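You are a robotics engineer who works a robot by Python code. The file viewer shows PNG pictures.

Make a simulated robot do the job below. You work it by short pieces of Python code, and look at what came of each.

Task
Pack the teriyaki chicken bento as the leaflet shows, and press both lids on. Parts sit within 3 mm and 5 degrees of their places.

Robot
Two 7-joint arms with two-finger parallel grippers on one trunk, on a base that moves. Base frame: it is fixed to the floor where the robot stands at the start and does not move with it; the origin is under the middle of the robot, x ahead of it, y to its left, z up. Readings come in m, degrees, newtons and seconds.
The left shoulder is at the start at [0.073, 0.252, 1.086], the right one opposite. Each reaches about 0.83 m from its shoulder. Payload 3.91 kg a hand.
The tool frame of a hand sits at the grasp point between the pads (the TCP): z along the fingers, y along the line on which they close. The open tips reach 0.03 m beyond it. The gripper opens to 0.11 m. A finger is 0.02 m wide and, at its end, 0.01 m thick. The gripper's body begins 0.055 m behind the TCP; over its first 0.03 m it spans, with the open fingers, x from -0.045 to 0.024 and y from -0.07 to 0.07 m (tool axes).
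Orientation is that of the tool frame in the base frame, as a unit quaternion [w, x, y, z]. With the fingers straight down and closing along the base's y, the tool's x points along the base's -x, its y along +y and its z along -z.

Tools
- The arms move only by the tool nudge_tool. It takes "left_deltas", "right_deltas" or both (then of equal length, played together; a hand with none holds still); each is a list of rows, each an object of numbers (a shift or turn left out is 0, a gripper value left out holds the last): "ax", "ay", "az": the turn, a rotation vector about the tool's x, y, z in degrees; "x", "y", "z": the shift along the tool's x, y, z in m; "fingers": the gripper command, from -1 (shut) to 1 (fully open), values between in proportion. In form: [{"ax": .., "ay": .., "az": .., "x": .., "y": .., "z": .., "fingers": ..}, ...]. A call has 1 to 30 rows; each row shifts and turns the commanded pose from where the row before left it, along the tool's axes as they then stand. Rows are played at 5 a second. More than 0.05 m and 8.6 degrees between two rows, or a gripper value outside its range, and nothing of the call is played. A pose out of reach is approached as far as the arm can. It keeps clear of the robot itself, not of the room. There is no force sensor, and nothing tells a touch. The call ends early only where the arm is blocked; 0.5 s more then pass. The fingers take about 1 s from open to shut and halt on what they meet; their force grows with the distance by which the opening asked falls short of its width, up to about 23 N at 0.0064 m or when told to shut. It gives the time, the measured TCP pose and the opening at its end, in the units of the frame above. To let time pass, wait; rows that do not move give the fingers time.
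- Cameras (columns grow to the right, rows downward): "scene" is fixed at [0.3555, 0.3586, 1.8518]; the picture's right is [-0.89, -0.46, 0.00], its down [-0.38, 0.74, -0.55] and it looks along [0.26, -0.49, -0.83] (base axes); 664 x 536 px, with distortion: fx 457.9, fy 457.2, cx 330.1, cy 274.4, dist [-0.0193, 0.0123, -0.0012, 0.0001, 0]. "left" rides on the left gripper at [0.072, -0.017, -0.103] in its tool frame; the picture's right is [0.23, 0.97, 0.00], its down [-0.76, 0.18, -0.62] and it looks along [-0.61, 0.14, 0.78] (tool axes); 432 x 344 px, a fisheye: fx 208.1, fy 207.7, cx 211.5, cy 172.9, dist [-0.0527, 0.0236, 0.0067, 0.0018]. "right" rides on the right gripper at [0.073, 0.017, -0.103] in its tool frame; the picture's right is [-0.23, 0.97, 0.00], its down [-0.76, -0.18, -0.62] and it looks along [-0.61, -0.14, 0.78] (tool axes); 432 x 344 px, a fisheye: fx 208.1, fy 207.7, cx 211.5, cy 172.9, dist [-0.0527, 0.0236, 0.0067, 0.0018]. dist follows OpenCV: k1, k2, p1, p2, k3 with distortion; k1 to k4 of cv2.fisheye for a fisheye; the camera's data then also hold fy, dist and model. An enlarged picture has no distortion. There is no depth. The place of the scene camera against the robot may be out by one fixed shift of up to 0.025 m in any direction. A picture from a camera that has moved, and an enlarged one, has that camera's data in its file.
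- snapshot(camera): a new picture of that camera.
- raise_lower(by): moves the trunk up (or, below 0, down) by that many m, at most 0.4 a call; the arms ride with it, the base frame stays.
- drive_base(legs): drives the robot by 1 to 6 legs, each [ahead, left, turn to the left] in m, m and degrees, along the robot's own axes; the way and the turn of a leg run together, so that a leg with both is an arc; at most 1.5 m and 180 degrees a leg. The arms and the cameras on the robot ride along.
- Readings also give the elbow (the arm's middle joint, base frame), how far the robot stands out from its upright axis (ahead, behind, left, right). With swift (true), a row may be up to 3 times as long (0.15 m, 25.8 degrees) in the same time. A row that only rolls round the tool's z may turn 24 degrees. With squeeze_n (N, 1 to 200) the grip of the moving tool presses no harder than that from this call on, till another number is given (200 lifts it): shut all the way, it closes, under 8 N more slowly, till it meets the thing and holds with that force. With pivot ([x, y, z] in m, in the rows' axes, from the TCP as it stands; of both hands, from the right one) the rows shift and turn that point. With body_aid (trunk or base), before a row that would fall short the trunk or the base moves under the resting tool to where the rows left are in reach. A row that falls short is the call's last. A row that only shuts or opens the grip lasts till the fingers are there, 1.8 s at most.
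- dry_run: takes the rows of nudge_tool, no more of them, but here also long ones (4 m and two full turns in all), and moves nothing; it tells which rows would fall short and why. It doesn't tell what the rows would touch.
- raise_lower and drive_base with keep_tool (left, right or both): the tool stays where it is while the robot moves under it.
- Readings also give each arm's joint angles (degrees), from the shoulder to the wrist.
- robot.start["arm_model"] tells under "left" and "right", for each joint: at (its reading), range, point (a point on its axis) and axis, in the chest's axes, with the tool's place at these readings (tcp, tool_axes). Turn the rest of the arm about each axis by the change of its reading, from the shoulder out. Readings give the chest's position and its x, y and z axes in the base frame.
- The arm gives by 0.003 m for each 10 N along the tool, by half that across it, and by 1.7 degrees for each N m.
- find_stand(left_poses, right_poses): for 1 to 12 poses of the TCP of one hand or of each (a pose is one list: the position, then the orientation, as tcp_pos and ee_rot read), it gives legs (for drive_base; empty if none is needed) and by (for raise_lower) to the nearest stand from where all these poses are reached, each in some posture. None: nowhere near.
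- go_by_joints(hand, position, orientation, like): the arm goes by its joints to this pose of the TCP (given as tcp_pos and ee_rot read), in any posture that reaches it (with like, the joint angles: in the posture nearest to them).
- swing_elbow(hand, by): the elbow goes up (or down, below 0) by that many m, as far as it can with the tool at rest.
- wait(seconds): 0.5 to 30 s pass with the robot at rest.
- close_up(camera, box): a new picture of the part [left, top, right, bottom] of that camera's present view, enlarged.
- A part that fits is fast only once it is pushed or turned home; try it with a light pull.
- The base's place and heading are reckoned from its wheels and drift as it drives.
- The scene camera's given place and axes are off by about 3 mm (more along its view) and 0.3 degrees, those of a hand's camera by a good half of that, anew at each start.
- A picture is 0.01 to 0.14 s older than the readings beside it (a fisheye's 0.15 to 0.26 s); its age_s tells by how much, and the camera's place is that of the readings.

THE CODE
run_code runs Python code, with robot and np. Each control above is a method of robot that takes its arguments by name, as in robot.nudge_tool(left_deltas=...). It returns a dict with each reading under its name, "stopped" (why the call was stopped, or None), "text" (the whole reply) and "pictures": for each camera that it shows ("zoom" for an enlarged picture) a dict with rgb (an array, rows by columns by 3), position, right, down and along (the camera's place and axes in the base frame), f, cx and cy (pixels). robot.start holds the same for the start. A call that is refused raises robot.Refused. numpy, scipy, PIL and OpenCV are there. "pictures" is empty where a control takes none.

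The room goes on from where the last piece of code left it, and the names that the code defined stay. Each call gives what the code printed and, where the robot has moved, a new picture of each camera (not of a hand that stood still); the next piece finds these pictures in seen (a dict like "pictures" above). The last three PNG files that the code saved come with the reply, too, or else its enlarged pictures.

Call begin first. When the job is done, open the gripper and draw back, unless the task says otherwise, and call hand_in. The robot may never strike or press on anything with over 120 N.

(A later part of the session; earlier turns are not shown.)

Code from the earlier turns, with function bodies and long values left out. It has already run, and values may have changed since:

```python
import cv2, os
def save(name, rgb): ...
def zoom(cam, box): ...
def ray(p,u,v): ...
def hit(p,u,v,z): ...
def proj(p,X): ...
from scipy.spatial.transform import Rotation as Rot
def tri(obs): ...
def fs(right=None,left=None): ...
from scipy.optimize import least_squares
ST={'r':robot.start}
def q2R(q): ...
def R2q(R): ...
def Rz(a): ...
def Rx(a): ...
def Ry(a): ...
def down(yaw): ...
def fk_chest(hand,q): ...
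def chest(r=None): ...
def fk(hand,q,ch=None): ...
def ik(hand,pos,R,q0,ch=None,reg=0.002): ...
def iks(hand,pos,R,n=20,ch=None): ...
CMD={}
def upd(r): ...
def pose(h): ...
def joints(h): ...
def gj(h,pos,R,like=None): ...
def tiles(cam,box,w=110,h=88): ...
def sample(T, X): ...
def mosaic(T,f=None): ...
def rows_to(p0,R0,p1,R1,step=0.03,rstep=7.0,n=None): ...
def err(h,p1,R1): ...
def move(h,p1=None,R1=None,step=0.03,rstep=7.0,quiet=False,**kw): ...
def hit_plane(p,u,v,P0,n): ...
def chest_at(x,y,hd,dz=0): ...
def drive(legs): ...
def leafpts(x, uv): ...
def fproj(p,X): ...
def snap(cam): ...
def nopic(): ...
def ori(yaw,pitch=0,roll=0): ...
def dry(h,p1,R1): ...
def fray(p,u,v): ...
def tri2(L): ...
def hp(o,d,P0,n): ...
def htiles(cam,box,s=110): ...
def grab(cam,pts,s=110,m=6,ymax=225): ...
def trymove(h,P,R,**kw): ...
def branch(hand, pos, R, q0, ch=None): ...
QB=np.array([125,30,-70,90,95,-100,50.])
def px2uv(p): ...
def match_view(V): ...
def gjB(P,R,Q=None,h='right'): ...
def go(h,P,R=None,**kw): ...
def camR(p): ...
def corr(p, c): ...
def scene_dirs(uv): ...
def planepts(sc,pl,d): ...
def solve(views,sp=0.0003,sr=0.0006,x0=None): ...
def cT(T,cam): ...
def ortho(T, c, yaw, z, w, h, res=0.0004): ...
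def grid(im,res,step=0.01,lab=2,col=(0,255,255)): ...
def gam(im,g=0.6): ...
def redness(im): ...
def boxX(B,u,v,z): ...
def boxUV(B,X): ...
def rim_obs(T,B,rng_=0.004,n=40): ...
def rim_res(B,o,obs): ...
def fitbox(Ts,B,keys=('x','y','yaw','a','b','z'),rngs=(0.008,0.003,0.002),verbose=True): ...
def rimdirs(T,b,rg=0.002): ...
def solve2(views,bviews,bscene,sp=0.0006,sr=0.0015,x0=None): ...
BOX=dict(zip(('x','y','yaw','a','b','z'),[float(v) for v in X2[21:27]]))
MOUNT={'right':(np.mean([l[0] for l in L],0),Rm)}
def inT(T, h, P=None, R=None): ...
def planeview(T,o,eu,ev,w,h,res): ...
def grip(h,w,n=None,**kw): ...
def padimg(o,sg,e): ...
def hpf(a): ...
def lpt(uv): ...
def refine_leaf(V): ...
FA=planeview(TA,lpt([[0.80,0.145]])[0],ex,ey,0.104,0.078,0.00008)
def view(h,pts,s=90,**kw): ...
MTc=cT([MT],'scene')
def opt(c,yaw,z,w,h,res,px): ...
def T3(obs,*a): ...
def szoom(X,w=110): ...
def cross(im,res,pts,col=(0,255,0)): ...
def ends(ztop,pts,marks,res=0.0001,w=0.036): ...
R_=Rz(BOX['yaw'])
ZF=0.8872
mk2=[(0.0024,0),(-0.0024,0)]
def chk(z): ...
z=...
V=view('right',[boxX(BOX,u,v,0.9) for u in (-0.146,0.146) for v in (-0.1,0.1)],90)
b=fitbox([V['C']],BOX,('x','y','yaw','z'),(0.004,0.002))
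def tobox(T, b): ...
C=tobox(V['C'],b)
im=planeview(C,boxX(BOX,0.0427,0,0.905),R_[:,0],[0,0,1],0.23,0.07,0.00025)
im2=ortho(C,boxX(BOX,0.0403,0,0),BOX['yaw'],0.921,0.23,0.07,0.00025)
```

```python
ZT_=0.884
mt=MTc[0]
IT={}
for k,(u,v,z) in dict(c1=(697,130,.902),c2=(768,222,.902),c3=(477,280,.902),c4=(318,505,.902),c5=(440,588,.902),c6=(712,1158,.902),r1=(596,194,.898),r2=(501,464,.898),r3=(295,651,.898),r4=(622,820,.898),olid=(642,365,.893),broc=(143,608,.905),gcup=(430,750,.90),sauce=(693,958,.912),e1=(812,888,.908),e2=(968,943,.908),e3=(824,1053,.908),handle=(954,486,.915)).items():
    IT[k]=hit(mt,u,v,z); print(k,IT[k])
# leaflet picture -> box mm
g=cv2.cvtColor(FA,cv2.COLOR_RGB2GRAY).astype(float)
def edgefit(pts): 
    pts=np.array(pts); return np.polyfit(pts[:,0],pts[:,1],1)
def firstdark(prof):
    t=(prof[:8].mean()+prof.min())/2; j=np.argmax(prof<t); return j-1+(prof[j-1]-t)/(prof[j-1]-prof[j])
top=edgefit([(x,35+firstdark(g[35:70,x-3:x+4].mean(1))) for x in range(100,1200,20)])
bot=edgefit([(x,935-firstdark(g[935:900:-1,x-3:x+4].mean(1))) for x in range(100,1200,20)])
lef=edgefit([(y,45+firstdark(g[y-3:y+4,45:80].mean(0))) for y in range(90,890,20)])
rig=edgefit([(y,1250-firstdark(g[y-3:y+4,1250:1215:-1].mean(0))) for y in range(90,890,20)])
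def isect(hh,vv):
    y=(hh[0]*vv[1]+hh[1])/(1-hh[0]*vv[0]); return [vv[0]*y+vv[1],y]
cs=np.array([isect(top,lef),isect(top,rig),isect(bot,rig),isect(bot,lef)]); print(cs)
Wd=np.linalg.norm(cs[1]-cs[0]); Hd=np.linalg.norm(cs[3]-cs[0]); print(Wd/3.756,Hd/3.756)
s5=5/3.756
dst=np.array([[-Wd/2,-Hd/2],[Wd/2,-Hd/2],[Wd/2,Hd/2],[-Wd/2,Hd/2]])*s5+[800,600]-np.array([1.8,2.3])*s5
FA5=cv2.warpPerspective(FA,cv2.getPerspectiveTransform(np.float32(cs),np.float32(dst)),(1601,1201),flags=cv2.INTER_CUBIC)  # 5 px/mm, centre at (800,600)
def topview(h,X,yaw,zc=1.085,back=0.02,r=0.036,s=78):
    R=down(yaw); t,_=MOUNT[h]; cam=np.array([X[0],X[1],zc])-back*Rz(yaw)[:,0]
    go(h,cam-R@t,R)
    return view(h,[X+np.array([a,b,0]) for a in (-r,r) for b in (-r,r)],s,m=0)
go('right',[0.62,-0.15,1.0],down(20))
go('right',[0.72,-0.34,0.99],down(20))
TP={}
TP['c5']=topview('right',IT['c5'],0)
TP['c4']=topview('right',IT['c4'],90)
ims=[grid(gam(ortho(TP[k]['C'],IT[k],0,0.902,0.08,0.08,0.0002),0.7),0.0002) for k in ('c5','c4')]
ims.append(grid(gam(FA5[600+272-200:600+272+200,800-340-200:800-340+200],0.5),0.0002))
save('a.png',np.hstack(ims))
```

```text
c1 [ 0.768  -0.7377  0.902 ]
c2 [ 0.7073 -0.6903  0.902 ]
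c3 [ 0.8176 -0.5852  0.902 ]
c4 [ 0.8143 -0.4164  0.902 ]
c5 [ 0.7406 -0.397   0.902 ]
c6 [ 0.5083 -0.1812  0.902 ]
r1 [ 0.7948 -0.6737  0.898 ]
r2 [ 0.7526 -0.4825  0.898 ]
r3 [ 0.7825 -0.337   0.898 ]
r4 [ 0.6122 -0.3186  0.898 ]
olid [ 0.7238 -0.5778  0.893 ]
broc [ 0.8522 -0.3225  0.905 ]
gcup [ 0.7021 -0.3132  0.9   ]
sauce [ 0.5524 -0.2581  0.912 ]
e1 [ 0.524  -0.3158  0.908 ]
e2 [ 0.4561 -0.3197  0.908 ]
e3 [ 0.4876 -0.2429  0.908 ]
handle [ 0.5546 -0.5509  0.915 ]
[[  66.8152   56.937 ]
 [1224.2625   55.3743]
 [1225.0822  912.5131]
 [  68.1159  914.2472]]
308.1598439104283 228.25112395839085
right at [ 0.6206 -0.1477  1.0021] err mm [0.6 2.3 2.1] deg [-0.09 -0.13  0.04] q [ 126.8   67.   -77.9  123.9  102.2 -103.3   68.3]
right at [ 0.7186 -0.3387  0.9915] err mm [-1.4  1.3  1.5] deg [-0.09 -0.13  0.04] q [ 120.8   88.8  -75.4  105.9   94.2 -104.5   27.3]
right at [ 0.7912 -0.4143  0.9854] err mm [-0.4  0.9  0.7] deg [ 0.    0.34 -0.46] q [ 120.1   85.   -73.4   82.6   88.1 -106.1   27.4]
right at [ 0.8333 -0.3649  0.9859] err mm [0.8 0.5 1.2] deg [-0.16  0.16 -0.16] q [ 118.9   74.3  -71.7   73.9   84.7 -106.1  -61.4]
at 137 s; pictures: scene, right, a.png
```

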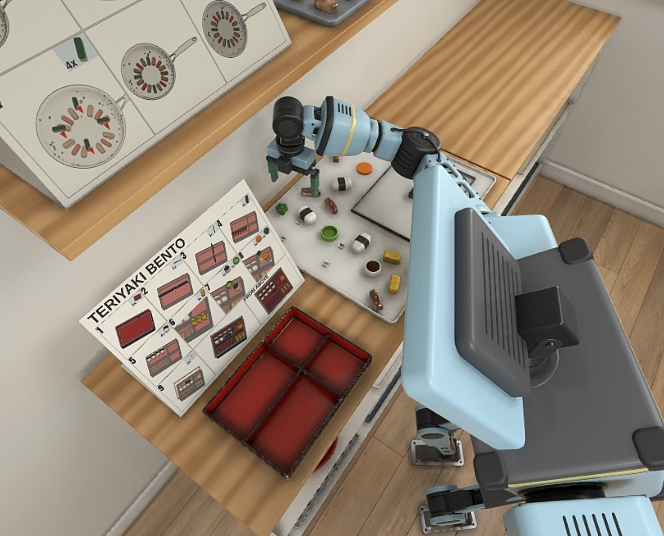

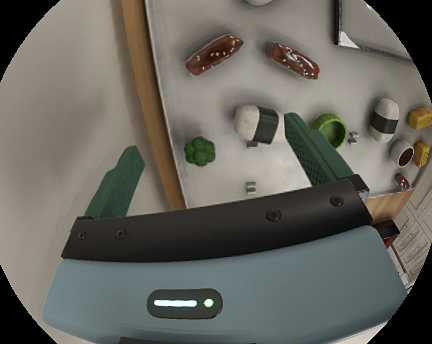

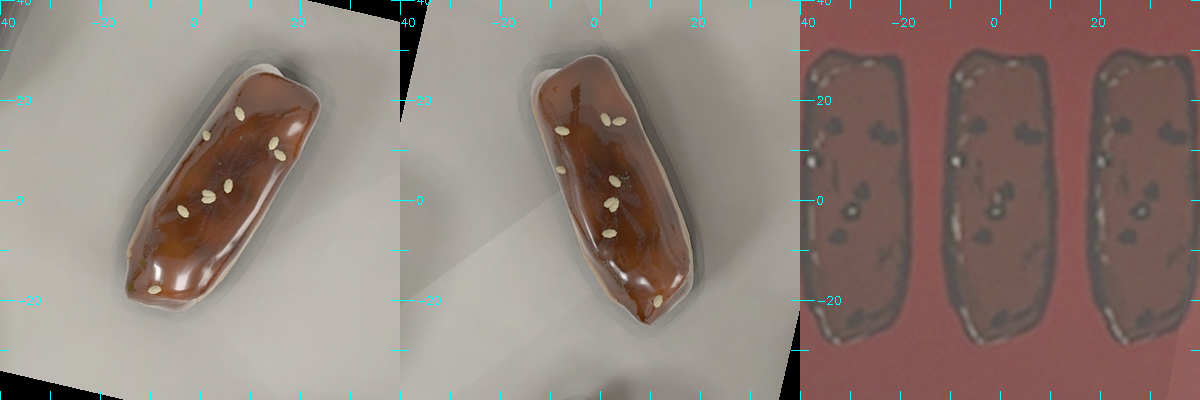

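```python
def crop(u,v,w,h,sc=10):
    uu,vv=np.meshgrid((np.arange(w*sc)-(w*sc-1)/2)/sc,(np.arange(h*sc)-(h*sc-1)/2)/sc)
    return cv2.remap(FA5,np.float32(800+(u+uu)*5),np.float32(600-v*5+vv*5),cv2.INTER_CUBIC)
def shift(a,b):
    A=hpf(cv2.cvtColor(a,cv2.COLOR_RGB2GRAY).astype(float)).astype(np.float32);B=hpf(cv2.cvtColor(b,cv2.COLOR_RGB2GRAY).astype(float)).astype(np.float32)
    c=cv2.matchTemplate(B,A[15:-15,15:-15],cv2.TM_CCOEFF_NORMED); j,i=np.unravel_index(c.argmax(),c.shape); return (i-15)/10,-(j-15)/10
CU=[-126,-97,-68,-39,-10,19]; RU=[-118,-75,-32,11]; EU=[63,94,125]
print([shift(crop(-68,-54,28,66),crop(u,-54,28,66)) for u in CU]); print([shift(crop(-75,54,42,66),crop(u,54,42,66)) for u in RU]); print([shift(crop(94,-54,30,54),crop(u,-54,30,54)) for u in EU])
ca=np.mean([crop(u,-54,32,70) for u in CU],0).astype(np.uint8)
ra=np.mean([crop(u,54,44,70) for u in RU],0).astype(np.uint8); ea=np.mean([crop(u,-54,34,70) for u in EU],0).astype(np.uint8)
st=lambda a: np.clip((a.astype(float)-15)*3,0,255).astype(np.uint8)
save('a.png',np.hstack([grid(st(ca),0.0001,0.002,2),grid(gam(ra),0.0001,0.002,2),grid(gam(ea),0.0001,0.002,2)]))
save('b.png',np.hstack([grid(gam(crop(72,75,56,56)),0.0001,0.002,2),grid(gam(crop(117,31,56,56)),0.0001,0.002,2)]))
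```

```text
[(np.float64(0.2), np.float64(0.0)), (np.float64(0.1), np.float64(0.0)), (np.float64(0.0), np.float64(0.0)), (np.float64(-0.1), np.float64(0.0)), (np.float64(-0.4), np.float64(0.0)), (np.float64(-0.4), np.float64(0.0))]
[(np.float64(0.2), np.float64(0.0)), (np.float64(0.0), np.float64(0.0)), (np.float64(0.0), np.float64(0.0)), (np.float64(-0.3), np.float64(0.0))]
[(np.float64(0.1), np.float64(0.0)), (np.float64(0.0), np.float64(0.0)), (np.float64(-0.1), np.float64(0.0))]
at 137 s; pictures: a.png, b.png
```

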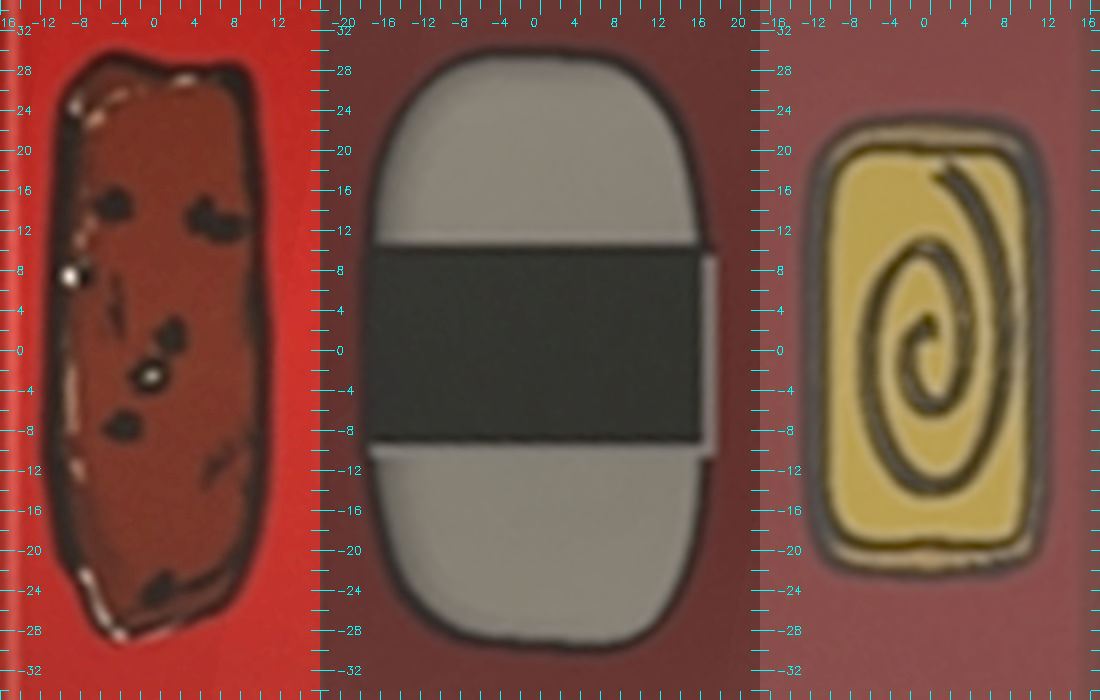

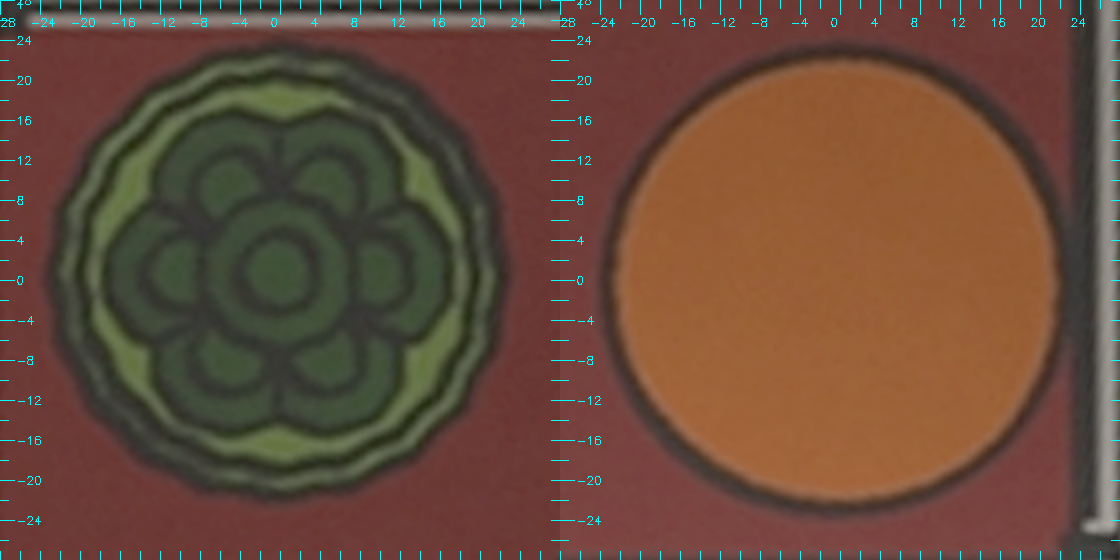

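```python
PL={'ch':[(u/1000,-0.0537) for u in (-126.1,-97.2,-68.3,-39.4,-10.5,18.4)],'rice':[(u/1000,0.0539) for u in (-118.0,-75.2,-32.3,10.5)],'egg':[(u/1000,-0.0537) for u in (62.8,93.7,124.6)],'gcup':(0.0718,0.0758),'sauce':(0.1167,0.031)}
SEED=np.array([(-4.4,14.2,18),(4.7,13.0,18),(7.3,12.0,18),(-8.5,7.1,17),(1.5,1.3,18),(-0.6,-2.9,18),(-3.3,-8.0,18),(0.3,-24.2,17)])/1000
def objX(ps,pts):
    # ps: x,y,z,yaw ; pts: (u right, v forward, h)
    pts=np.asarray(pts); R=Rz(ps[3]); return np.array(ps[:3])+pts[...,1:2]*R[:,0]-pts[...,0:1]*R[:,1]+pts[...,2:3]*np.array([0,0,1.])
def seed_blobs(T,c,z,w=0.085,res=0.00015):
    im=ortho(T,c,0,z,w,w,res); f=im.astype(np.float32)
    G=f[...,1]; top=cv2.morphologyEx(cv2.GaussianBlur(G,(0,0),1),cv2.MORPH_TOPHAT,cv2.getStructuringElement(cv2.MORPH_ELLIPSE,(25,25)))
    m=(top>max(22,0.33*np.percentile(top,99.7))).astype(np.uint8); m=cv2.morphologyEx(m,cv2.MORPH_OPEN,cv2.getStructuringElement(cv2.MORPH_ELLIPSE,(7,7)))
    n,lab,stt,cen=cv2.connectedComponentsWithStats(m); out=[]
    for i in range(1,n):
        a=stt[i,4]*(res*1000)**2
        if not 1.2<a<14 or max(stt[i,2:4])*res>0.0065: continue
        col=f[lab==i].mean(0); yel=(col[1]-col[2])/col[1]
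        if yel<0.10 or (col[0]-col[1])/col[0]>0.22: continue
        out.append(opt(c,0,z,w,w,res,cen[i]))
    return np.array(out),im
def onz(o,P,z): 
    P=np.asarray(P); return o+(P-o)*((z-o[2])/(P[...,2]-o[2]))[...,None]
def chick_pose(T,c,zb,yaw0=None,show=False):
    z=zb+0.018; Bl,im=seed_blobs(T,c,z); o=T[0]['position']; best=(-1,None)
    for ya in (np.arange(-180,180,3) if yaw0 is None else yaw0+np.arange(-21,22,3)):
        S0=onz(o,objX([c[0],c[1],zb,ya],SEED),z)
        for b in Bl:
            for k in (0,4,5,6,7):
                dlt=b-S0[k]
                if np.linalg.norm(dlt)>0.02: continue
                dd=np.linalg.norm((S0+dlt)[:,None]-Bl[None],axis=2).min(1); sc=np.exp(-(dd/0.0012)**2).sum()
                if sc>best[0]: best=(sc,[c[0]+dlt[0],c[1]+dlt[1],ya])
    x=np.array(best[1])
    for it in range(2):
        S=onz(o,objX([x[0],x[1],zb,x[2]],SEED),z); D=np.linalg.norm(S[:,None]-Bl[None],axis=2); j=D.argmin(1); ok=D.min(1)<(0.0016 if it==0 else 0.001)
        s=least_squares(lambda x:((onz(o,objX([x[0],x[1],zb,x[2]],SEED),z)-Bl[j])[ok,:2]).ravel()*1000,x,loss='soft_l1',f_scale=0.3,x_scale=[0.001,0.001,1]); x=s.x
    return dict(ps=np.array([x[0],x[1],zb,x[2]]),n=int(ok.sum()),rms=round(float(np.sqrt((s.fun**2).mean())),2),obs={int(k):Bl[j[k]] for k in np.where(ok)[0]},o=o,im=im)
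go('right',[0.79,-0.45,0.975],down(108))
Va=view('right',[IT['c4']+np.array([a,b,0]) for a in (-.035,.035) for b in (-.035,.035)],80,m=0)
go('right',[0.812,-0.419,0.965],down(108))
Vb=view('right',[IT['c4']+np.array([a,b,0]) for a in (-.035,.035) for b in (-.035,.035)],80,m=0)
F=[chick_pose(T,IT['c4'],ZT_) for T in (TP['c4']['C'],Va['C'],Vb['C'])]
for f in F: print(f['ps'],f['n'],f['rms'],list(f['obs']))
print({k:v for k,v in chick_pose(TP['c5']['C'],IT['c5'],ZT_).items() if k in('ps','n','rms')})
for k in range(8):
    L=[(f['o'],f['obs'][k]-f['o']) for f in F if k in f['obs']]
    if len(L)>1: print(k,len(L),tri2(L))
save('a.png',np.hstack([f['im'] for f in F])[::2,::2])
```

```text
right at [ 0.7895 -0.4498  0.9757] err mm [-0.5  0.2  0.7] deg [-0.23 -0.12 -0.43] q [ 115.2   87.8  -70.6   80.5   87.3 -103.7  -85.6]
right at [ 0.8114 -0.4178  0.967 ] err mm [-0.6  1.2  2. ] deg [-0.23 -0.12 -0.43] q [ 114.    82.4  -70.4   77.6   86.1 -102.7  -83.4]
[ 0.8164 -0.4184  0.884  22.3126] 8 0.27 [0, 1, 2, 3, 4, 5, 6, 7]
[ 0.8155 -0.417   0.884  22.4963] 7 0.18 [0, 1, 2, 4, 5, 6, 7]
[ 0.8154 -0.4178  0.884  22.6311] 7 0.19 [0, 1, 2, 4, 5, 6, 7]
{'ps': array([  0.7433,  -0.4008,   0.884 , -32.6736]), 'n': 8, 'rms': 0.27}
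0 3 [ 0.8273 -0.4092  0.9044]
1 3 [ 0.8296 -0.4178  0.9039]
2 3 [ 0.8293 -0.4204  0.9037]
4 3 [ 0.8173 -0.4196  0.9041]
5 3 [ 0.8128 -0.4191  0.9042]
6 3 [ 0.8071 -0.4186  0.9043]
7 3 [ 0.7934 -0.4281  0.9027]
at 140 s; pictures: scene, right, a.png
```

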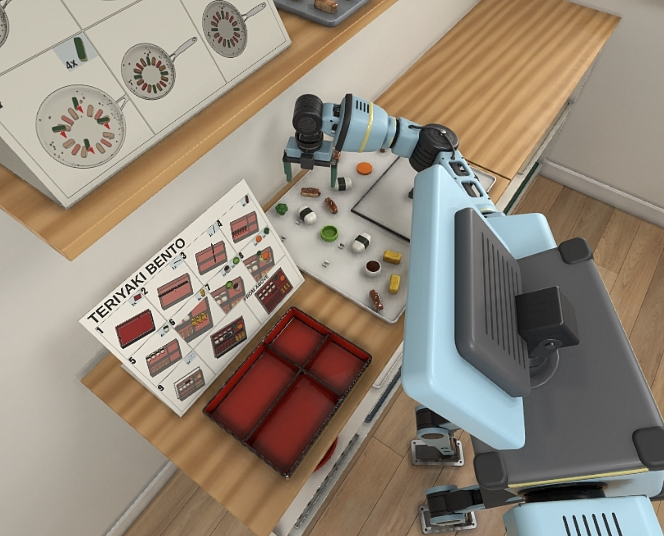

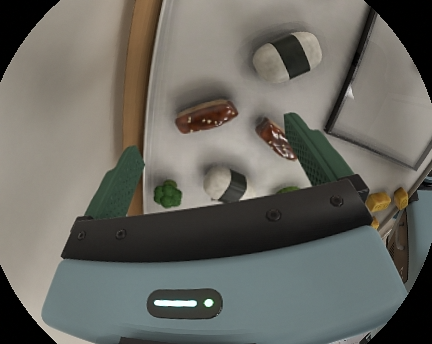

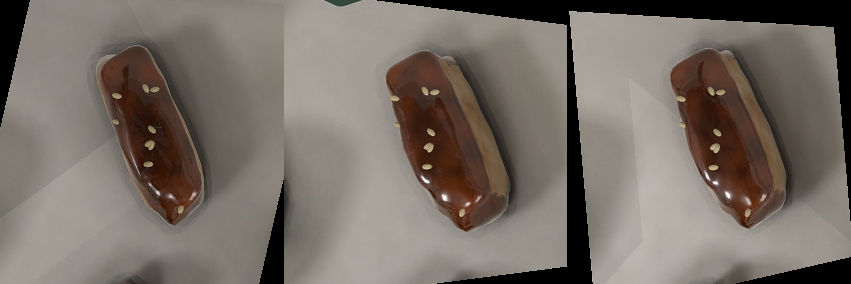

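```python
SEED[:,2]=np.array([21.2,20.8,20.6,19.2,21,21.1,21.2,19.6])/1000
OFF={'R':np.eye(3),'t':np.zeros(3)}   # world <- odometry
def pose(h):
    r=ST['r']; return OFF['R']@np.array(r[h+'_tcp_pos'])+OFF['t'], OFF['R']@q2R(r[h+'_ee_rot'])
ERRS=[]
def anchor(h='right',n=4):
    if not ERRS: return
    e=np.mean([x[0] for x in ERRS[-n:]],0)/1000; rv=np.mean([x[1] for x in ERRS[-n:]],0)
    k=len(ERRS[-n:])/(len(ERRS[-n:])+1)
    P,R=CMD[h]; CMD[h]=(P+e*k,R); ERRS.clear(); print('anchor',(e*k*1000).round(1),rv.round(2))
_go=go
def go(h,P,R=None,free=True,**kw):
    kw.setdefault('quiet',True)
    r=_go(h,P,R,**kw)
    e=err(h,*CMD[h])
    if h=='right' and free: ERRS.append(e)
    if np.abs(e[0]).max()>3 or np.abs(e[1]).max()>0.8: print('  err',e[0].round(1),e[1].round(2))
    return r
ERRS+= [(np.array([-0.4,0.9,0.7]),np.zeros(3)),(np.array([0.8,0.5,1.2]),np.zeros(3)),(np.array([-0.5,0.2,0.7]),np.zeros(3)),(np.array([-0.6,1.2,2.0]),np.zeros(3))]
anchor()
def around(X,r=0.035): return [np.asarray(X)+np.array([a,b,0]) for a in (-r,r) for b in (-r,r)]
def see_chick(c,zb,yaw0=None,s=80,r=0.035):
    V=view('right',around([c[0],c[1],zb+0.015],r),s,m=0); f=chick_pose(V['C'],c,zb,yaw0); f['V']=V
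    print('chicken',f['ps'].round(4),f['n'],f['rms']); return f
go('right',[0.8154,-0.4178,0.955],down(112.5)); grip('right',0.066)
f=see_chick([0.8154,-0.4178],ZT_,22.5); ps=f['ps']
go('right',[ps[0],ps[1],0.945],down(ps[3]+90))
go('right',[ps[0],ps[1],0.9165],step=0.008)
print(grip('right',0.0,2,squeeze_n=6))
f1=see_chick(ps,ZT_,ps[3],s=110)
go('right',[ps[0],ps[1],0.96],step=0.012)
f2=see_chick(ps,ZT_+0.96-0.9165,ps[3],s=110)
print(ST['r']['right_opening'])
save('a.png',np.hstack([f['im'],f1['im'],f2['im']])[::2,::2])
```

```text
anchor [-0.1  0.6  0.9] [0. 0. 0.]
chicken [ 0.8157 -0.4178  0.884  22.3182] 7 0.12
0.0574
chicken [ 0.8158 -0.4185  0.884  22.1145] 6 0.19
chicken [ 0.8159 -0.4185  0.9275 22.3189] 7 0.17
0.0574
at 147 s; pictures: scene, right, a.png
```

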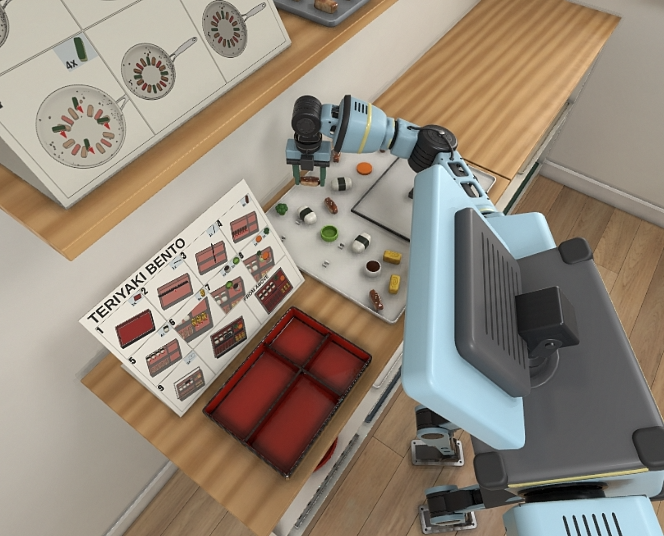

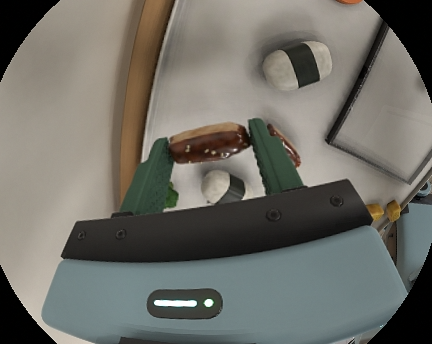

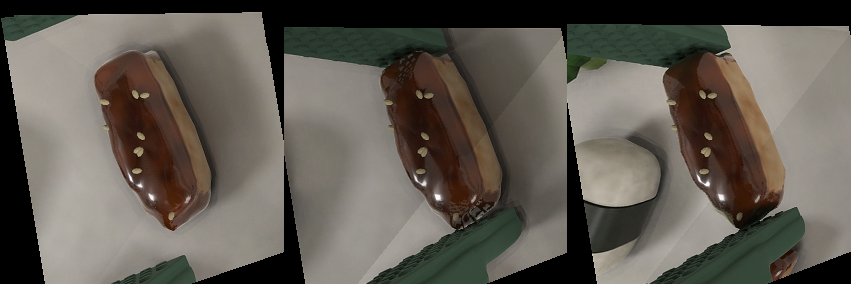

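```python
def rel(ps):
    P,R=CMD['right']; return dict(t=R.T@(np.array(ps[:3])-P), R=R.T@Rz(ps[3]))
def tool_for(rl,X,yaw):
    R=Rz(yaw)@rl['R'].T; return np.asarray(X)-R@rl['t'],R
def inbox(ps): 
    q=boxUV(BOX,np.array(ps[:3])); return q[0],q[1],(ps[3]-BOX['yaw']+180)%360-180
def report(ps,pl,name=''):
    u,v,a=inbox(ps); print(name,'du %.1f dv %.1f dyaw %.1f'%((u-pl[0])*1000,(v-pl[1])*1000,a)); return (u-pl[0]),(v-pl[1]),a
def scene_chick(i):
    c=boxX(BOX,*PL['ch'][i],ZF+0.02); f=chick_pose(szoom(c),c,ZF,BOX['yaw']); report(f['ps'],PL['ch'][i],f'scene ch{i} n={f["n"]} rms={f["rms"]}'); return f
psm=f2['ps'].copy(); psm[:2]=(psm[:2]+ps[:2])/2
RL=rel(psm); print(RL['t'])
def place(RL,pl,wopen,via=([0.62,-0.22,0.99],),yaw=None,zup=0.985,press=0.0003,zb=None):
    X=boxX(BOX,*pl,ZF if zb is None else zb); P,R=tool_for(RL,X,BOX['yaw'] if yaw is None else yaw)
    p0=CMD['right'][0]; go('right',[p0[0],p0[1],max(p0[2],0.99)])
    for v in via: go('right',v,R)
    go('right',[P[0],P[1],0.99],R); ERRS[:]=ERRS[-1:]
    go('right',[P[0],P[1],0.97]); go('right',[P[0],P[1],0.955],step=0.01); anchor()
    go('right',P+[0,0,0.006],R,step=0.008)
    go('right',P-[0,0,press],step=0.002,free=False); print('down err',err('right',*CMD['right'])[0].round(1))
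    grip('right',wopen,1)
    go('right',P+[0,0,0.012],step=0.005); go('right',[P[0],P[1],zup],step=0.015)
place(RL,PL['ch'][0],0.064)
f=see_chick(boxX(BOX,*PL['ch'][0],0),ZF,BOX['yaw']); report(f['ps'],PL['ch'][0],'hand')
go('right',[0.60,-0.12,0.99])
g=scene_chick(0)
save('a.png',gam(np.hstack([f['im'],g['im']])[::2,::2]))
```

```text
[0.0003 0.     0.0325]
  err [ 3.5 -0.   1. ] [ 0.09  0.08 -0.39]
anchor [1.6 0.1 0.8] [ 0.04  0.13 -0.39]
down err [-0.1  0.1  0.2]
chicken [ 0.5438  0.2298  0.8872 -8.9233] 6 0.31
hand du -0.2 dv 0.1 dyaw -1.3
scene ch0 n=7 rms=0.28 du 0.4 dv -0.4 dyaw -1.9
at 164 s; pictures: scene, right, a.png
```

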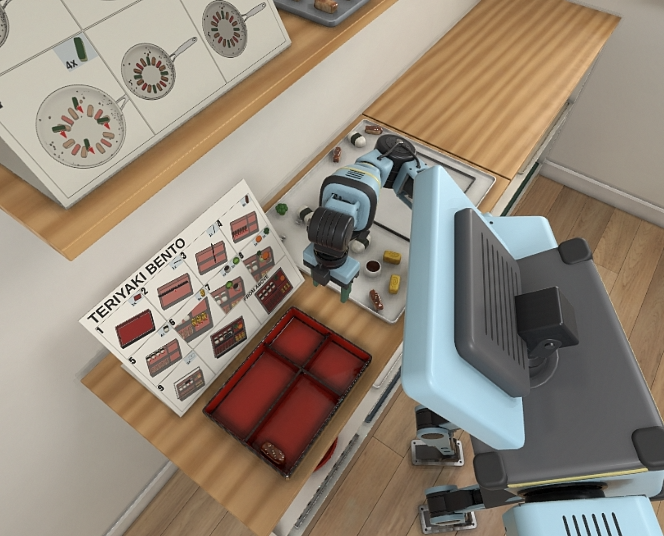

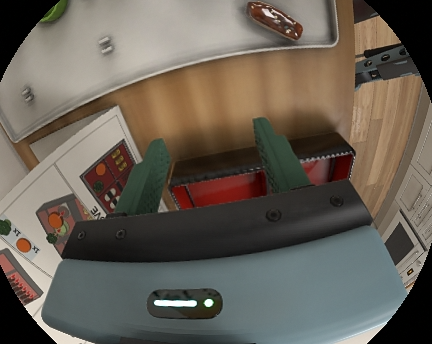

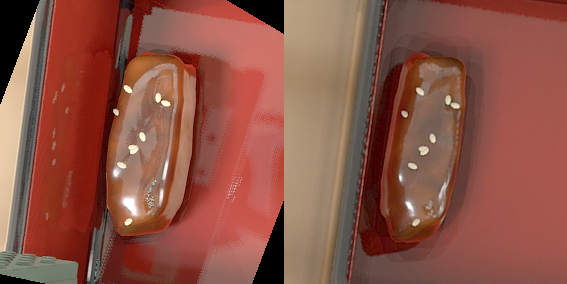

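```python
def anchor_rot(n=6):
    rv=np.mean([x[1] for x in ERRS[-n:]],0)*0.6; P,R=CMD['right']; CMD['right']=(P,Rot.from_rotvec(np.radians(rv)).as_matrix()@R); print('rot anchor',rv.round(2))
def pick_chick(c,yaw0,side=90,sq=6,w=0.066):
    R=down(yaw0+side)
    go('right',[c[0],c[1],0.99],R); grip('right',w); ERRS[:]=ERRS[-1:]
    go('right',[c[0],c[1],0.97]); go('right',[c[0],c[1],0.955],step=0.015); anchor()
    f=see_chick(c,ZT_,yaw0); ps=f['ps']; assert f['n']>=5 and np.linalg.norm(ps[:2]-c[:2])<0.012
    go('right',[ps[0],ps[1],0.945],down(ps[3]+side))
    go('right',[ps[0],ps[1],0.9165],step=0.008)
    o=grip('right',0.0,2,squeeze_n=sq); print('opening',o); assert 0.053<o<0.061
    go('right',[ps[0],ps[1],0.96],step=0.012)
    f2=see_chick(ps,ZT_+0.96-0.9165,ps[3],s=110); assert f2['n']>=4
    psm=f2['ps'].copy(); psm[:2]=(psm[:2]+ps[:2])/2
    return rel(psm)
go('right',[0.66,-0.28,0.99],down(60))
RL=pick_chick(np.array([0.7433,-0.4008]),-32.7)
place(RL,PL['ch'][1],0.064,yaw=BOX['yaw']+0.7)
f=see_chick(boxX(BOX,*PL['ch'][1],0),ZF,BOX['yaw']); report(f['ps'],PL['ch'][1],'hand')
go('right',[0.58,-0.10,0.99])
g=scene_chick(1)
f6=chick_pose(MTc,IT['c6'],ZT_); print(f6['ps'],f6['n'])
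for k in ('c1','c2','c3'): f_=chick_pose(MTc,IT[k],ZT_); print(k,f_['ps'],f_['n'])
nopic()
```

```text
err [-3.1  0.2 -1. ] [ 0.21 -0.14 -0.51]
  err [-3.4 -1.2  0.1] [-0.21  0.15 -0.33]
anchor [-2.  -0.6 -0.1] [-0.21  0.15 -0.33]
chicken [  0.7424  -0.3997   0.884  -32.2261] 6 0.15
opening 0.0572
chicken [  0.7424  -0.3996   0.9275 -32.5047] 7 0.13
anchor [ 0.3  1.8 -0.6] [-0.03  0.03 -0.31]
down err [ 1.3  0.7 -0.2]
chicken [ 0.5405  0.2009  0.8872 -7.1387] 8 0.23
hand du -0.1 dv 0.7 dyaw 0.5
scene ch1 n=7 rms=0.25 du 0.6 dv 1.1 dyaw -1.4
[  0.5097  -0.1838   0.884  134.753 ] 4
c1 [ 0.7696 -0.743   0.884  15.1009] 6
c2 [  0.7091  -0.6949   0.884  -91.7866] 5
c3 [  0.8204  -0.591    0.884  106.3041] 5
at 190 s; pictures: scene, right
```

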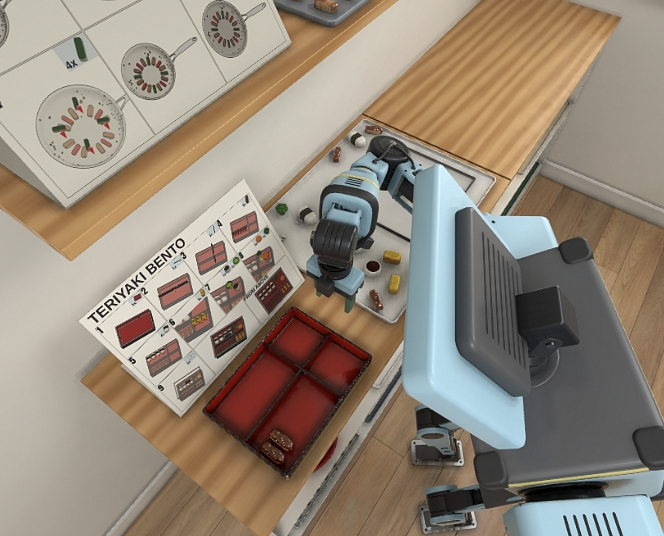

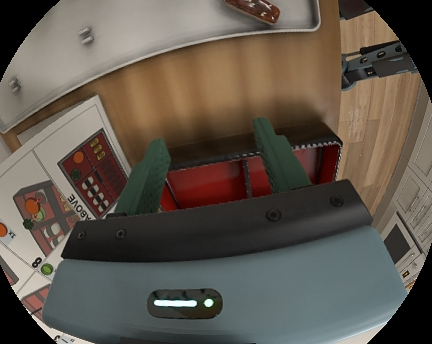

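```python
def test_stand(st,targets,Q=QB):
    ch=chest_at(*st)
    for nm,(P,yaw) in targets.items():
        o=[]
        for z in (0.917,0.99):
            q,m,e,el=branch('right',np.array([P[0],P[1],z]),down(yaw),Q,ch); o.append(f"{q.round(0)} m{m:.0f} e{e:.2f} ez{el[2]:.2f}")
        print(nm,' | '.join(o))
tg2={'c1':(IT['c1'],105),'c2':(IT['c2'],-2),'c3':(IT['c3'],196),'c3b':(IT['c3'],16),'c6':(IT['c6'],225),'c6b':(IT['c6'],45),'r1':(IT['r1'],60),'s3':(boxX(BOX,*PL['ch'][2],0),82),'s6':(boxX(BOX,*PL['ch'][5],0),82),'rice3':(boxX(BOX,*PL['rice'][2],0),82)}
test_stand((0.085,-0.26,48),tg2)
```

```text
c1 [  95.  119.  -84.   64.  109.  -81. -113.] m28 e0.00 ez1.15 | [  76.  122.  -72.   61.  120.  -83. -117.] m25 e0.00 ez1.20
c2 [103. 130. -85.  89. 102. -81.   8.] m17 e0.00 ez1.15 | [ 92. 133. -74.  87. 110. -86.   6.] m14 e0.00 ez1.19
c3 [ 113.  109.  -82.   81.   90.  -90. -172.] m0 e5.26 ez1.10 | [ 107.  108.  -66.   79.   90. -101. -172.] m0 e6.00 ez1.12
c3b [ 82. 111. -67.  77. 106. -80.  -1.] m35 e0.00 ez1.15 | [ 64. 117. -51.  74. 115. -83.  -4.] m30 e0.00 ez1.20
c6 [ 138.   67. -104.  141.   96.  -86. -104.] m3 e0.00 ez1.12 | [ 141.   66.  -91.  138.  109.  -95. -104.] m6 e0.00 ez1.14
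c6b [ 138.   67. -104.  141.   96.  -86.   76.] m3 e0.00 ez1.12 | [141.  66. -91. 138. 109. -95.  76.] m6 e0.00 ez1.14
r1 [ 91. 115. -78.  69. 107. -81. -58.] m32 e0.00 ez1.15 | [ 73. 120. -64.  67. 117. -84. -61.] m27 e0.00 ez1.20
s3 [ 132.    6. -108.   58.  109.  -82.   15.] m29 e0.00 ez1.14 | [ 140.    4. -109.   55.  115.  -87.   13.] m27 e0.00 ez1.18
s6 [ 135.   22. -106.   87.  103.  -80.   28.] m35 e0.00 ez1.15 | [ 141.   22. -104.   85.  109.  -86.   26.] m29 e0.00 ez1.19
rice3 [ 133.   16. -112.   57.  110.  -81.    3.] m34 e0.00 ez1.14 | [ 140.   15. -113.   54.  115.  -87.    1.] m28 e0.00 ez1.18
at 190 s; pictures: none, as the robot has not moved
```

```python
def base_pose():
    x,y,h=ST['r']['robot x, y, heading']; p=OFF['R']@np.array([x,y,0])+OFF['t']; return p[0],p[1],h+np.degrees(np.arctan2(OFF['R'][1,0],OFF['R'][0,0]))
def drive_to(x,y,hd):
    x0,y0,h0=base_pose(); d=Rz(-h0)@np.array([x-x0,y-y0,0]); legs=[[float(d[0]),float(d[1]),0]]
    if abs(hd-h0)>0.7: legs.append([0,0,float(hd-h0)])
    r=drive(legs); ERRS.clear(); print('base',np.round(base_pose(),3),r['stands out']); return r
def chest(r=None):
    r=r or ST['r']; return OFF['R']@np.array(r['chest position'])+OFF['t'], OFF['R']@np.array(r['chest axes']).T
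def gj(h,pos,R,like=None):
    kw=dict(hand=h,position=[float(x) for x in OFF['R'].T@(np.array(pos)-OFF['t'])],orientation=R2q(OFF['R'].T@R))
    if like is not None: kw['like']=[float(x) for x in like]
    r=upd(robot.go_by_joints(**kw)); CMD[h]=(np.array(pos,float),R); ERRS.clear(); return r
def settle(h='right'):
    # make the commanded pose exactly known, at the place where the hand is
    P,R=pose(h); yaw=np.degrees(np.arctan2(R[1,1],R[0,1]))-90; gj(h,P,down(yaw),joints(h))
def boxview(first=False):
    V=view('right',[boxX(BOX,u,v,0.9) for u in (-0.146,0.146) for v in (-0.1,0.1)],90)
    b=dict(BOX)
    if first: b=fitbox([V['C']],b,('x','y','yaw'),(0.012,0.008),verbose=False)
    b=fitbox([V['C']],b,('x','y','yaw','z'),(0.004,0.002))
    print('box seen at d(mm)',np.round([(b[k]-BOX[k])*1000 for k in 'xyz'],1),'dyaw',round(b['yaw']-BOX['yaw'],2)); V['b']=b; return V
def reframe(b,usez=False):
    R=Rz(BOX['yaw']-b['yaw']); o=np.array([b['x'],b['y'],b['z'] if usez else BOX['z']]); O=np.array([BOX['x'],BOX['y'],BOX['z']])
    t=O-R@o; OFF['t']=R@OFF['t']+t; OFF['R']=R@OFF['R']
    for h in CMD: CMD[h]=(R@CMD[h][0]+t,R@CMD[h][1])
def localize():
    go('right',[0.58,-0.08,1.01],down(50)); go('right',boxX(BOX,0.02,-0.01,1.03),down(BOX['yaw']+30))
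    V=boxview(True); reframe(V['b'])
    go('right',boxX(BOX,0.0,0.0,1.03),down(BOX['yaw']+70))
    V=boxview(); b=V['b']; reframe({k:(b[k]+BOX[k])/2 for k in b}); return V
drive_to(0.085,-0.26,48); settle(); print(joints('right'))
V=localize()
nopic()
```

```text
base [ 0.086 -0.272 47.9  ] [0.574, 0.306, 0.639, 0.588]
[ 119.7   58.1  -72.6  127.9  100.5 -103.5   17.7]
[(36, 0.01, 0.04), (5, 0.02, 0.07), (22, -0.02, 0.05)]
box seen at d(mm) [ 1.  -5.9 -0. ] dyaw -0.3
[(24, -0.01, 0.1), (2, -0.83, 0.05), (9, 0.04, 0.09), (14, 0.04, 0.04)]
box seen at d(mm) [-0.5  0.7 -0.1] dyaw -0.06
at 201 s; pictures: scene, right, left
```

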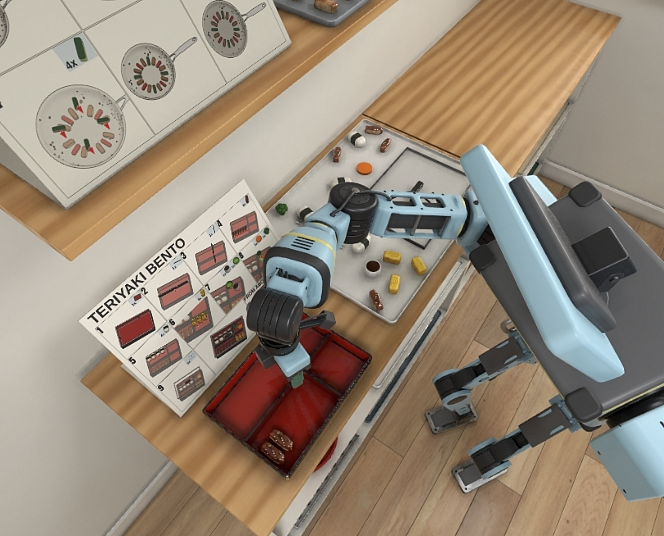

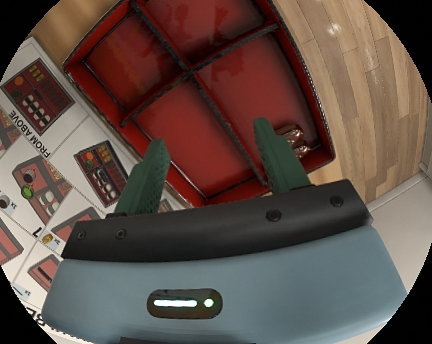

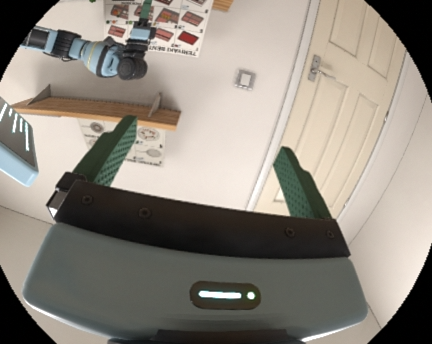

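```python
go('right',[0.58,-0.08,1.0],down(45))
V=topview('right',IT['c6'],45,zc=1.075,r=0.05,s=120)
f=chick_pose(V['C'],IT['c6'],ZT_); print(f['ps'],f['n'],f['rms']); ps6=f['ps']
res=0.0002
ims=[grid(gam(ortho(T,ps6,ps6[3],0.892,0.10,0.11,res),0.7),res,0.005) for T in (V['C'],MTc)]
save('a.png',np.hstack(ims))
```

```text
[  0.5093  -0.1845   0.884  136.3008] 6 0.24
at 204 s; pictures: scene, right, a.png
```

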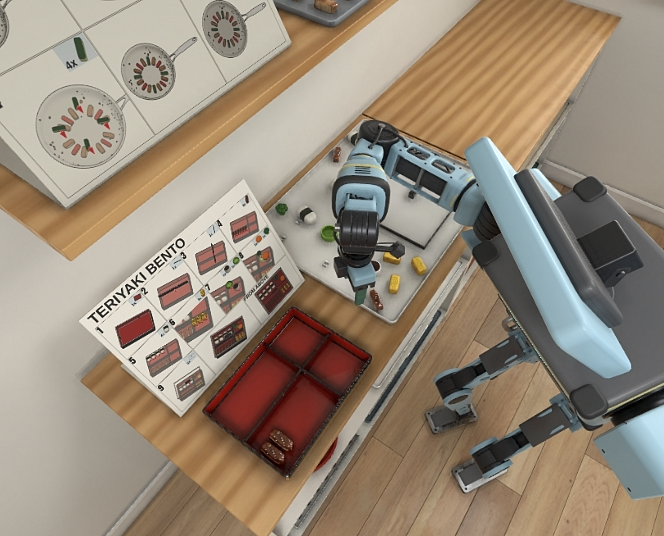

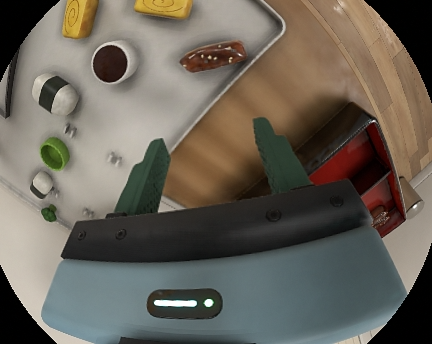

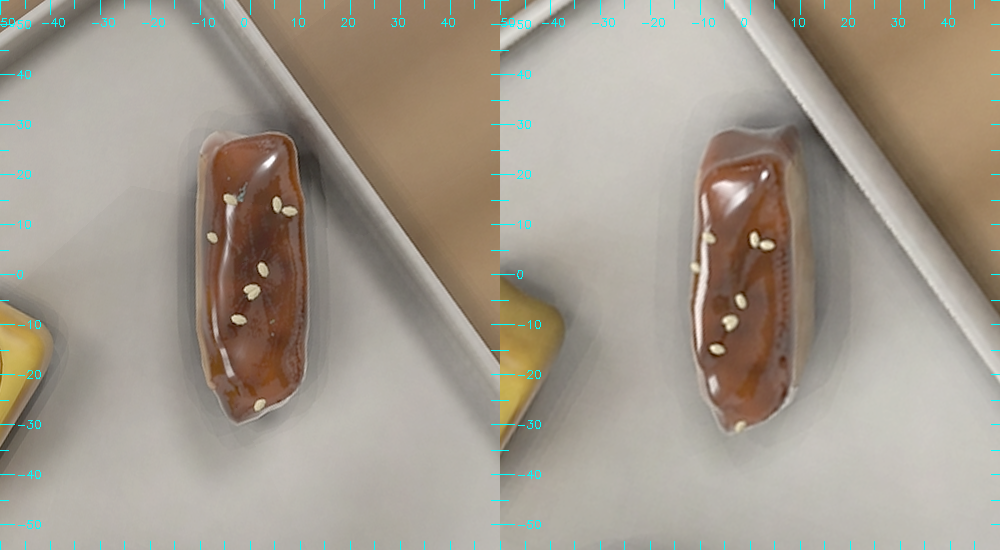

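```python
grip('right',0.029)
g=objX(ps6,[0,-0.006,0])
go('right',[g[0],g[1],0.975],down(ps6[3])); go('right',[g[0],g[1],0.955],step=0.01)
f=see_chick(ps6,ZT_,ps6[3]); ps=f['ps'] if f['n']>=4 else ps6
g=objX(ps,[0,-0.006,0])
go('right',[g[0],g[1],0.94],down(ps[3])); go('right',[g[0],g[1],0.9175],step=0.006)
o=grip('right',0.0,2,squeeze_n=6); print(o); assert 0.017<o<0.024
RL=rel(ps)
go('right',[g[0],g[1],0.98],step=0.012)
P,R=tool_for(RL,[0.743,-0.40,ZT_],-32.5)
go('right',[0.62,-0.28,0.98],down(50)); go('right',[P[0],P[1],0.98],R)
go('right',P+[0,0,0.006],step=0.012); go('right',P,step=0.002,free=False)
grip('right',0.03,1); go('right',[P[0],P[1],0.98],step=0.012)
nopic()
```

```text
chicken [  0.5098  -0.1841   0.884  138.2466] 7 0.19
0.0205
at 227 s; pictures: scene, right
```

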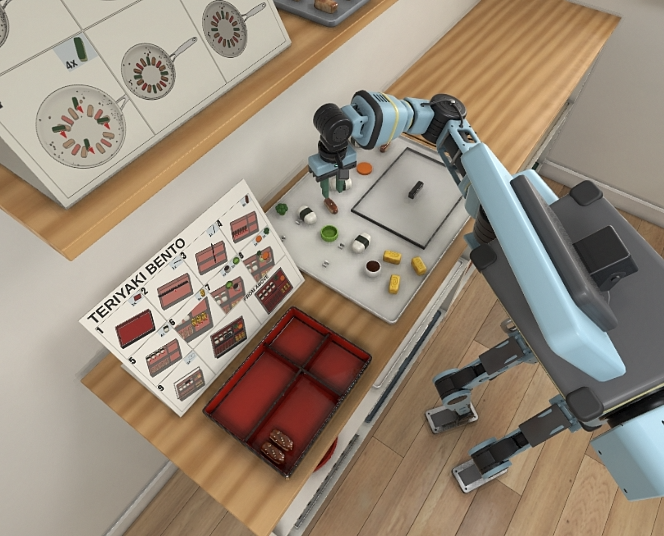

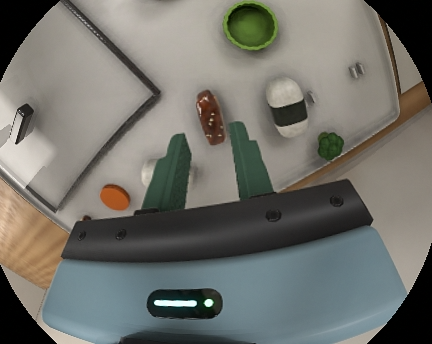

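```python
def check_ch(i):
    f=see_chick(boxX(BOX,*PL['ch'][i],0),ZF,BOX['yaw']); report(f['ps'],PL['ch'][i],'hand')
RL=pick_chick(np.array([0.743,-0.40]),-32.5)
place(RL,PL['ch'][2],0.064,yaw=BOX['yaw']+0.4); check_ch(2)
go('right',[0.60,-0.15,0.99]); scene_chick(2)
go('right',[0.68,-0.40,0.99],down(80)); print(joints('right'))
go('right',[0.74,-0.62,0.99],down(100)); print(joints('right'))
RL=pick_chick(np.array([0.7696,-0.743]),15.1); print(joints('right'))
nopic()
```

```text
anchor [-0.3  0.1 -0.5] [ 0.04  0.33 -0.09]
chicken [  0.743   -0.3985   0.884  -29.486 ] 7 0.27
opening 0.0576
chicken [  0.7427  -0.3988   0.9275 -29.8871] 7 0.13
anchor [0.9 0.4 0.6] [ 0.02 -0.08  0.04]
down err [0.9 0.2 0.2]
chicken [ 0.5371  0.1719  0.8872 -7.5611] 8 0.22
hand du 0.2 dv 1.1 dyaw 0.1
scene ch2 n=7 rms=0.27 du 0.3 dv 1.0 dyaw -1.5
[ 123.2  106.7  -73.8  120.5   99.3 -106.1  -16.6]
[107.3 122.7 -70.   91.3  97.5 -98.5 -81.5]
anchor [-1.2  0.5 -0.1] [-0.21  0.11 -0.07]
chicken [ 0.7707 -0.7406  0.884  18.9439] 7 0.14
opening 0.0573
chicken [ 0.7705 -0.7402  0.9275 19.0463] 7 0.26
[ 108.1  117.6  -76.2   62.4   93.8  -94.9 -114.9]
at 266 s; pictures: scene, right
```

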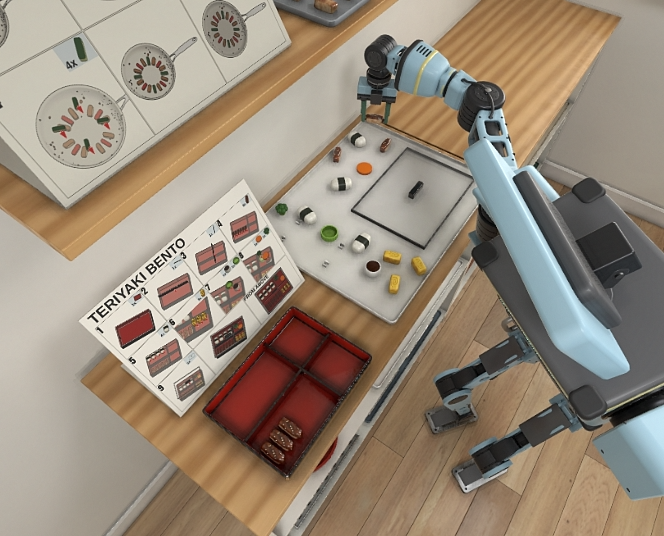

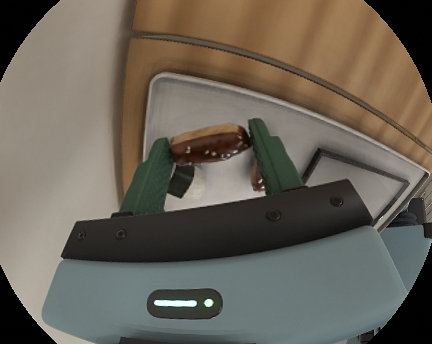

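```python
VIA=([0.72,-0.55,0.99],[0.66,-0.35,0.99],[0.60,-0.15,0.99])
def off(pl,du=0,dv=0): return (pl[0]+du/1000,pl[1]+dv/1000)
place(RL,off(PL['ch'][3],0,-0.7),0.064,via=VIA,yaw=BOX['yaw']+0.6); check_ch(3)
go('right',[0.60,-0.15,0.99]); scene_chick(3)
def foot(im,c,yaw,res,ps,opening,along='v',col=(0,0,255)):
    H,W=im.shape[:2]
    for sg in (-1,1):
        q=[(-0.01,sg*opening/2),(0.01,sg*opening/2),(0.01,sg*(opening/2+0.01)),(-0.01,sg*(opening/2+0.01))]
        if along=='u': q=[(b,a) for a,b in q]
        X=objX(ps,[(a,b,0) for a,b in q]); d=(X-np.array([c[0],c[1],0]))@Rz(yaw)
        cv2.polylines(im,[np.int32(np.stack([(W-1)/2-d[:,1]/res,(H-1)/2-d[:,0]/res],1))],True,col,1)
    return im
c=[0.72,-0.47];res=0.0006
im=gam(ortho(MTc,c,0,0.893,0.66,0.36,res),0.9)
for ps,o in [([0.7091,-0.6949,0,-90],0.066),([0.8204,-0.591,0,108],0.066)]: foot(im,c,0,res,ps,o)
save('a.png',grid(im,res,0.01,5))
```

```text
anchor [1.5 0.5 0.4] [-0.1   0.06 -0.12]
down err [ 0.8 -0.4  1.1]
chicken [ 0.5312  0.1444  0.8872 -7.2636] 8 0.23
hand du -0.7 dv -1.0 dyaw 0.4
scene ch3 n=7 rms=0.27 du 0.3 dv 0.7 dyaw -1.5
at 285 s; pictures: scene, right, a.png
```

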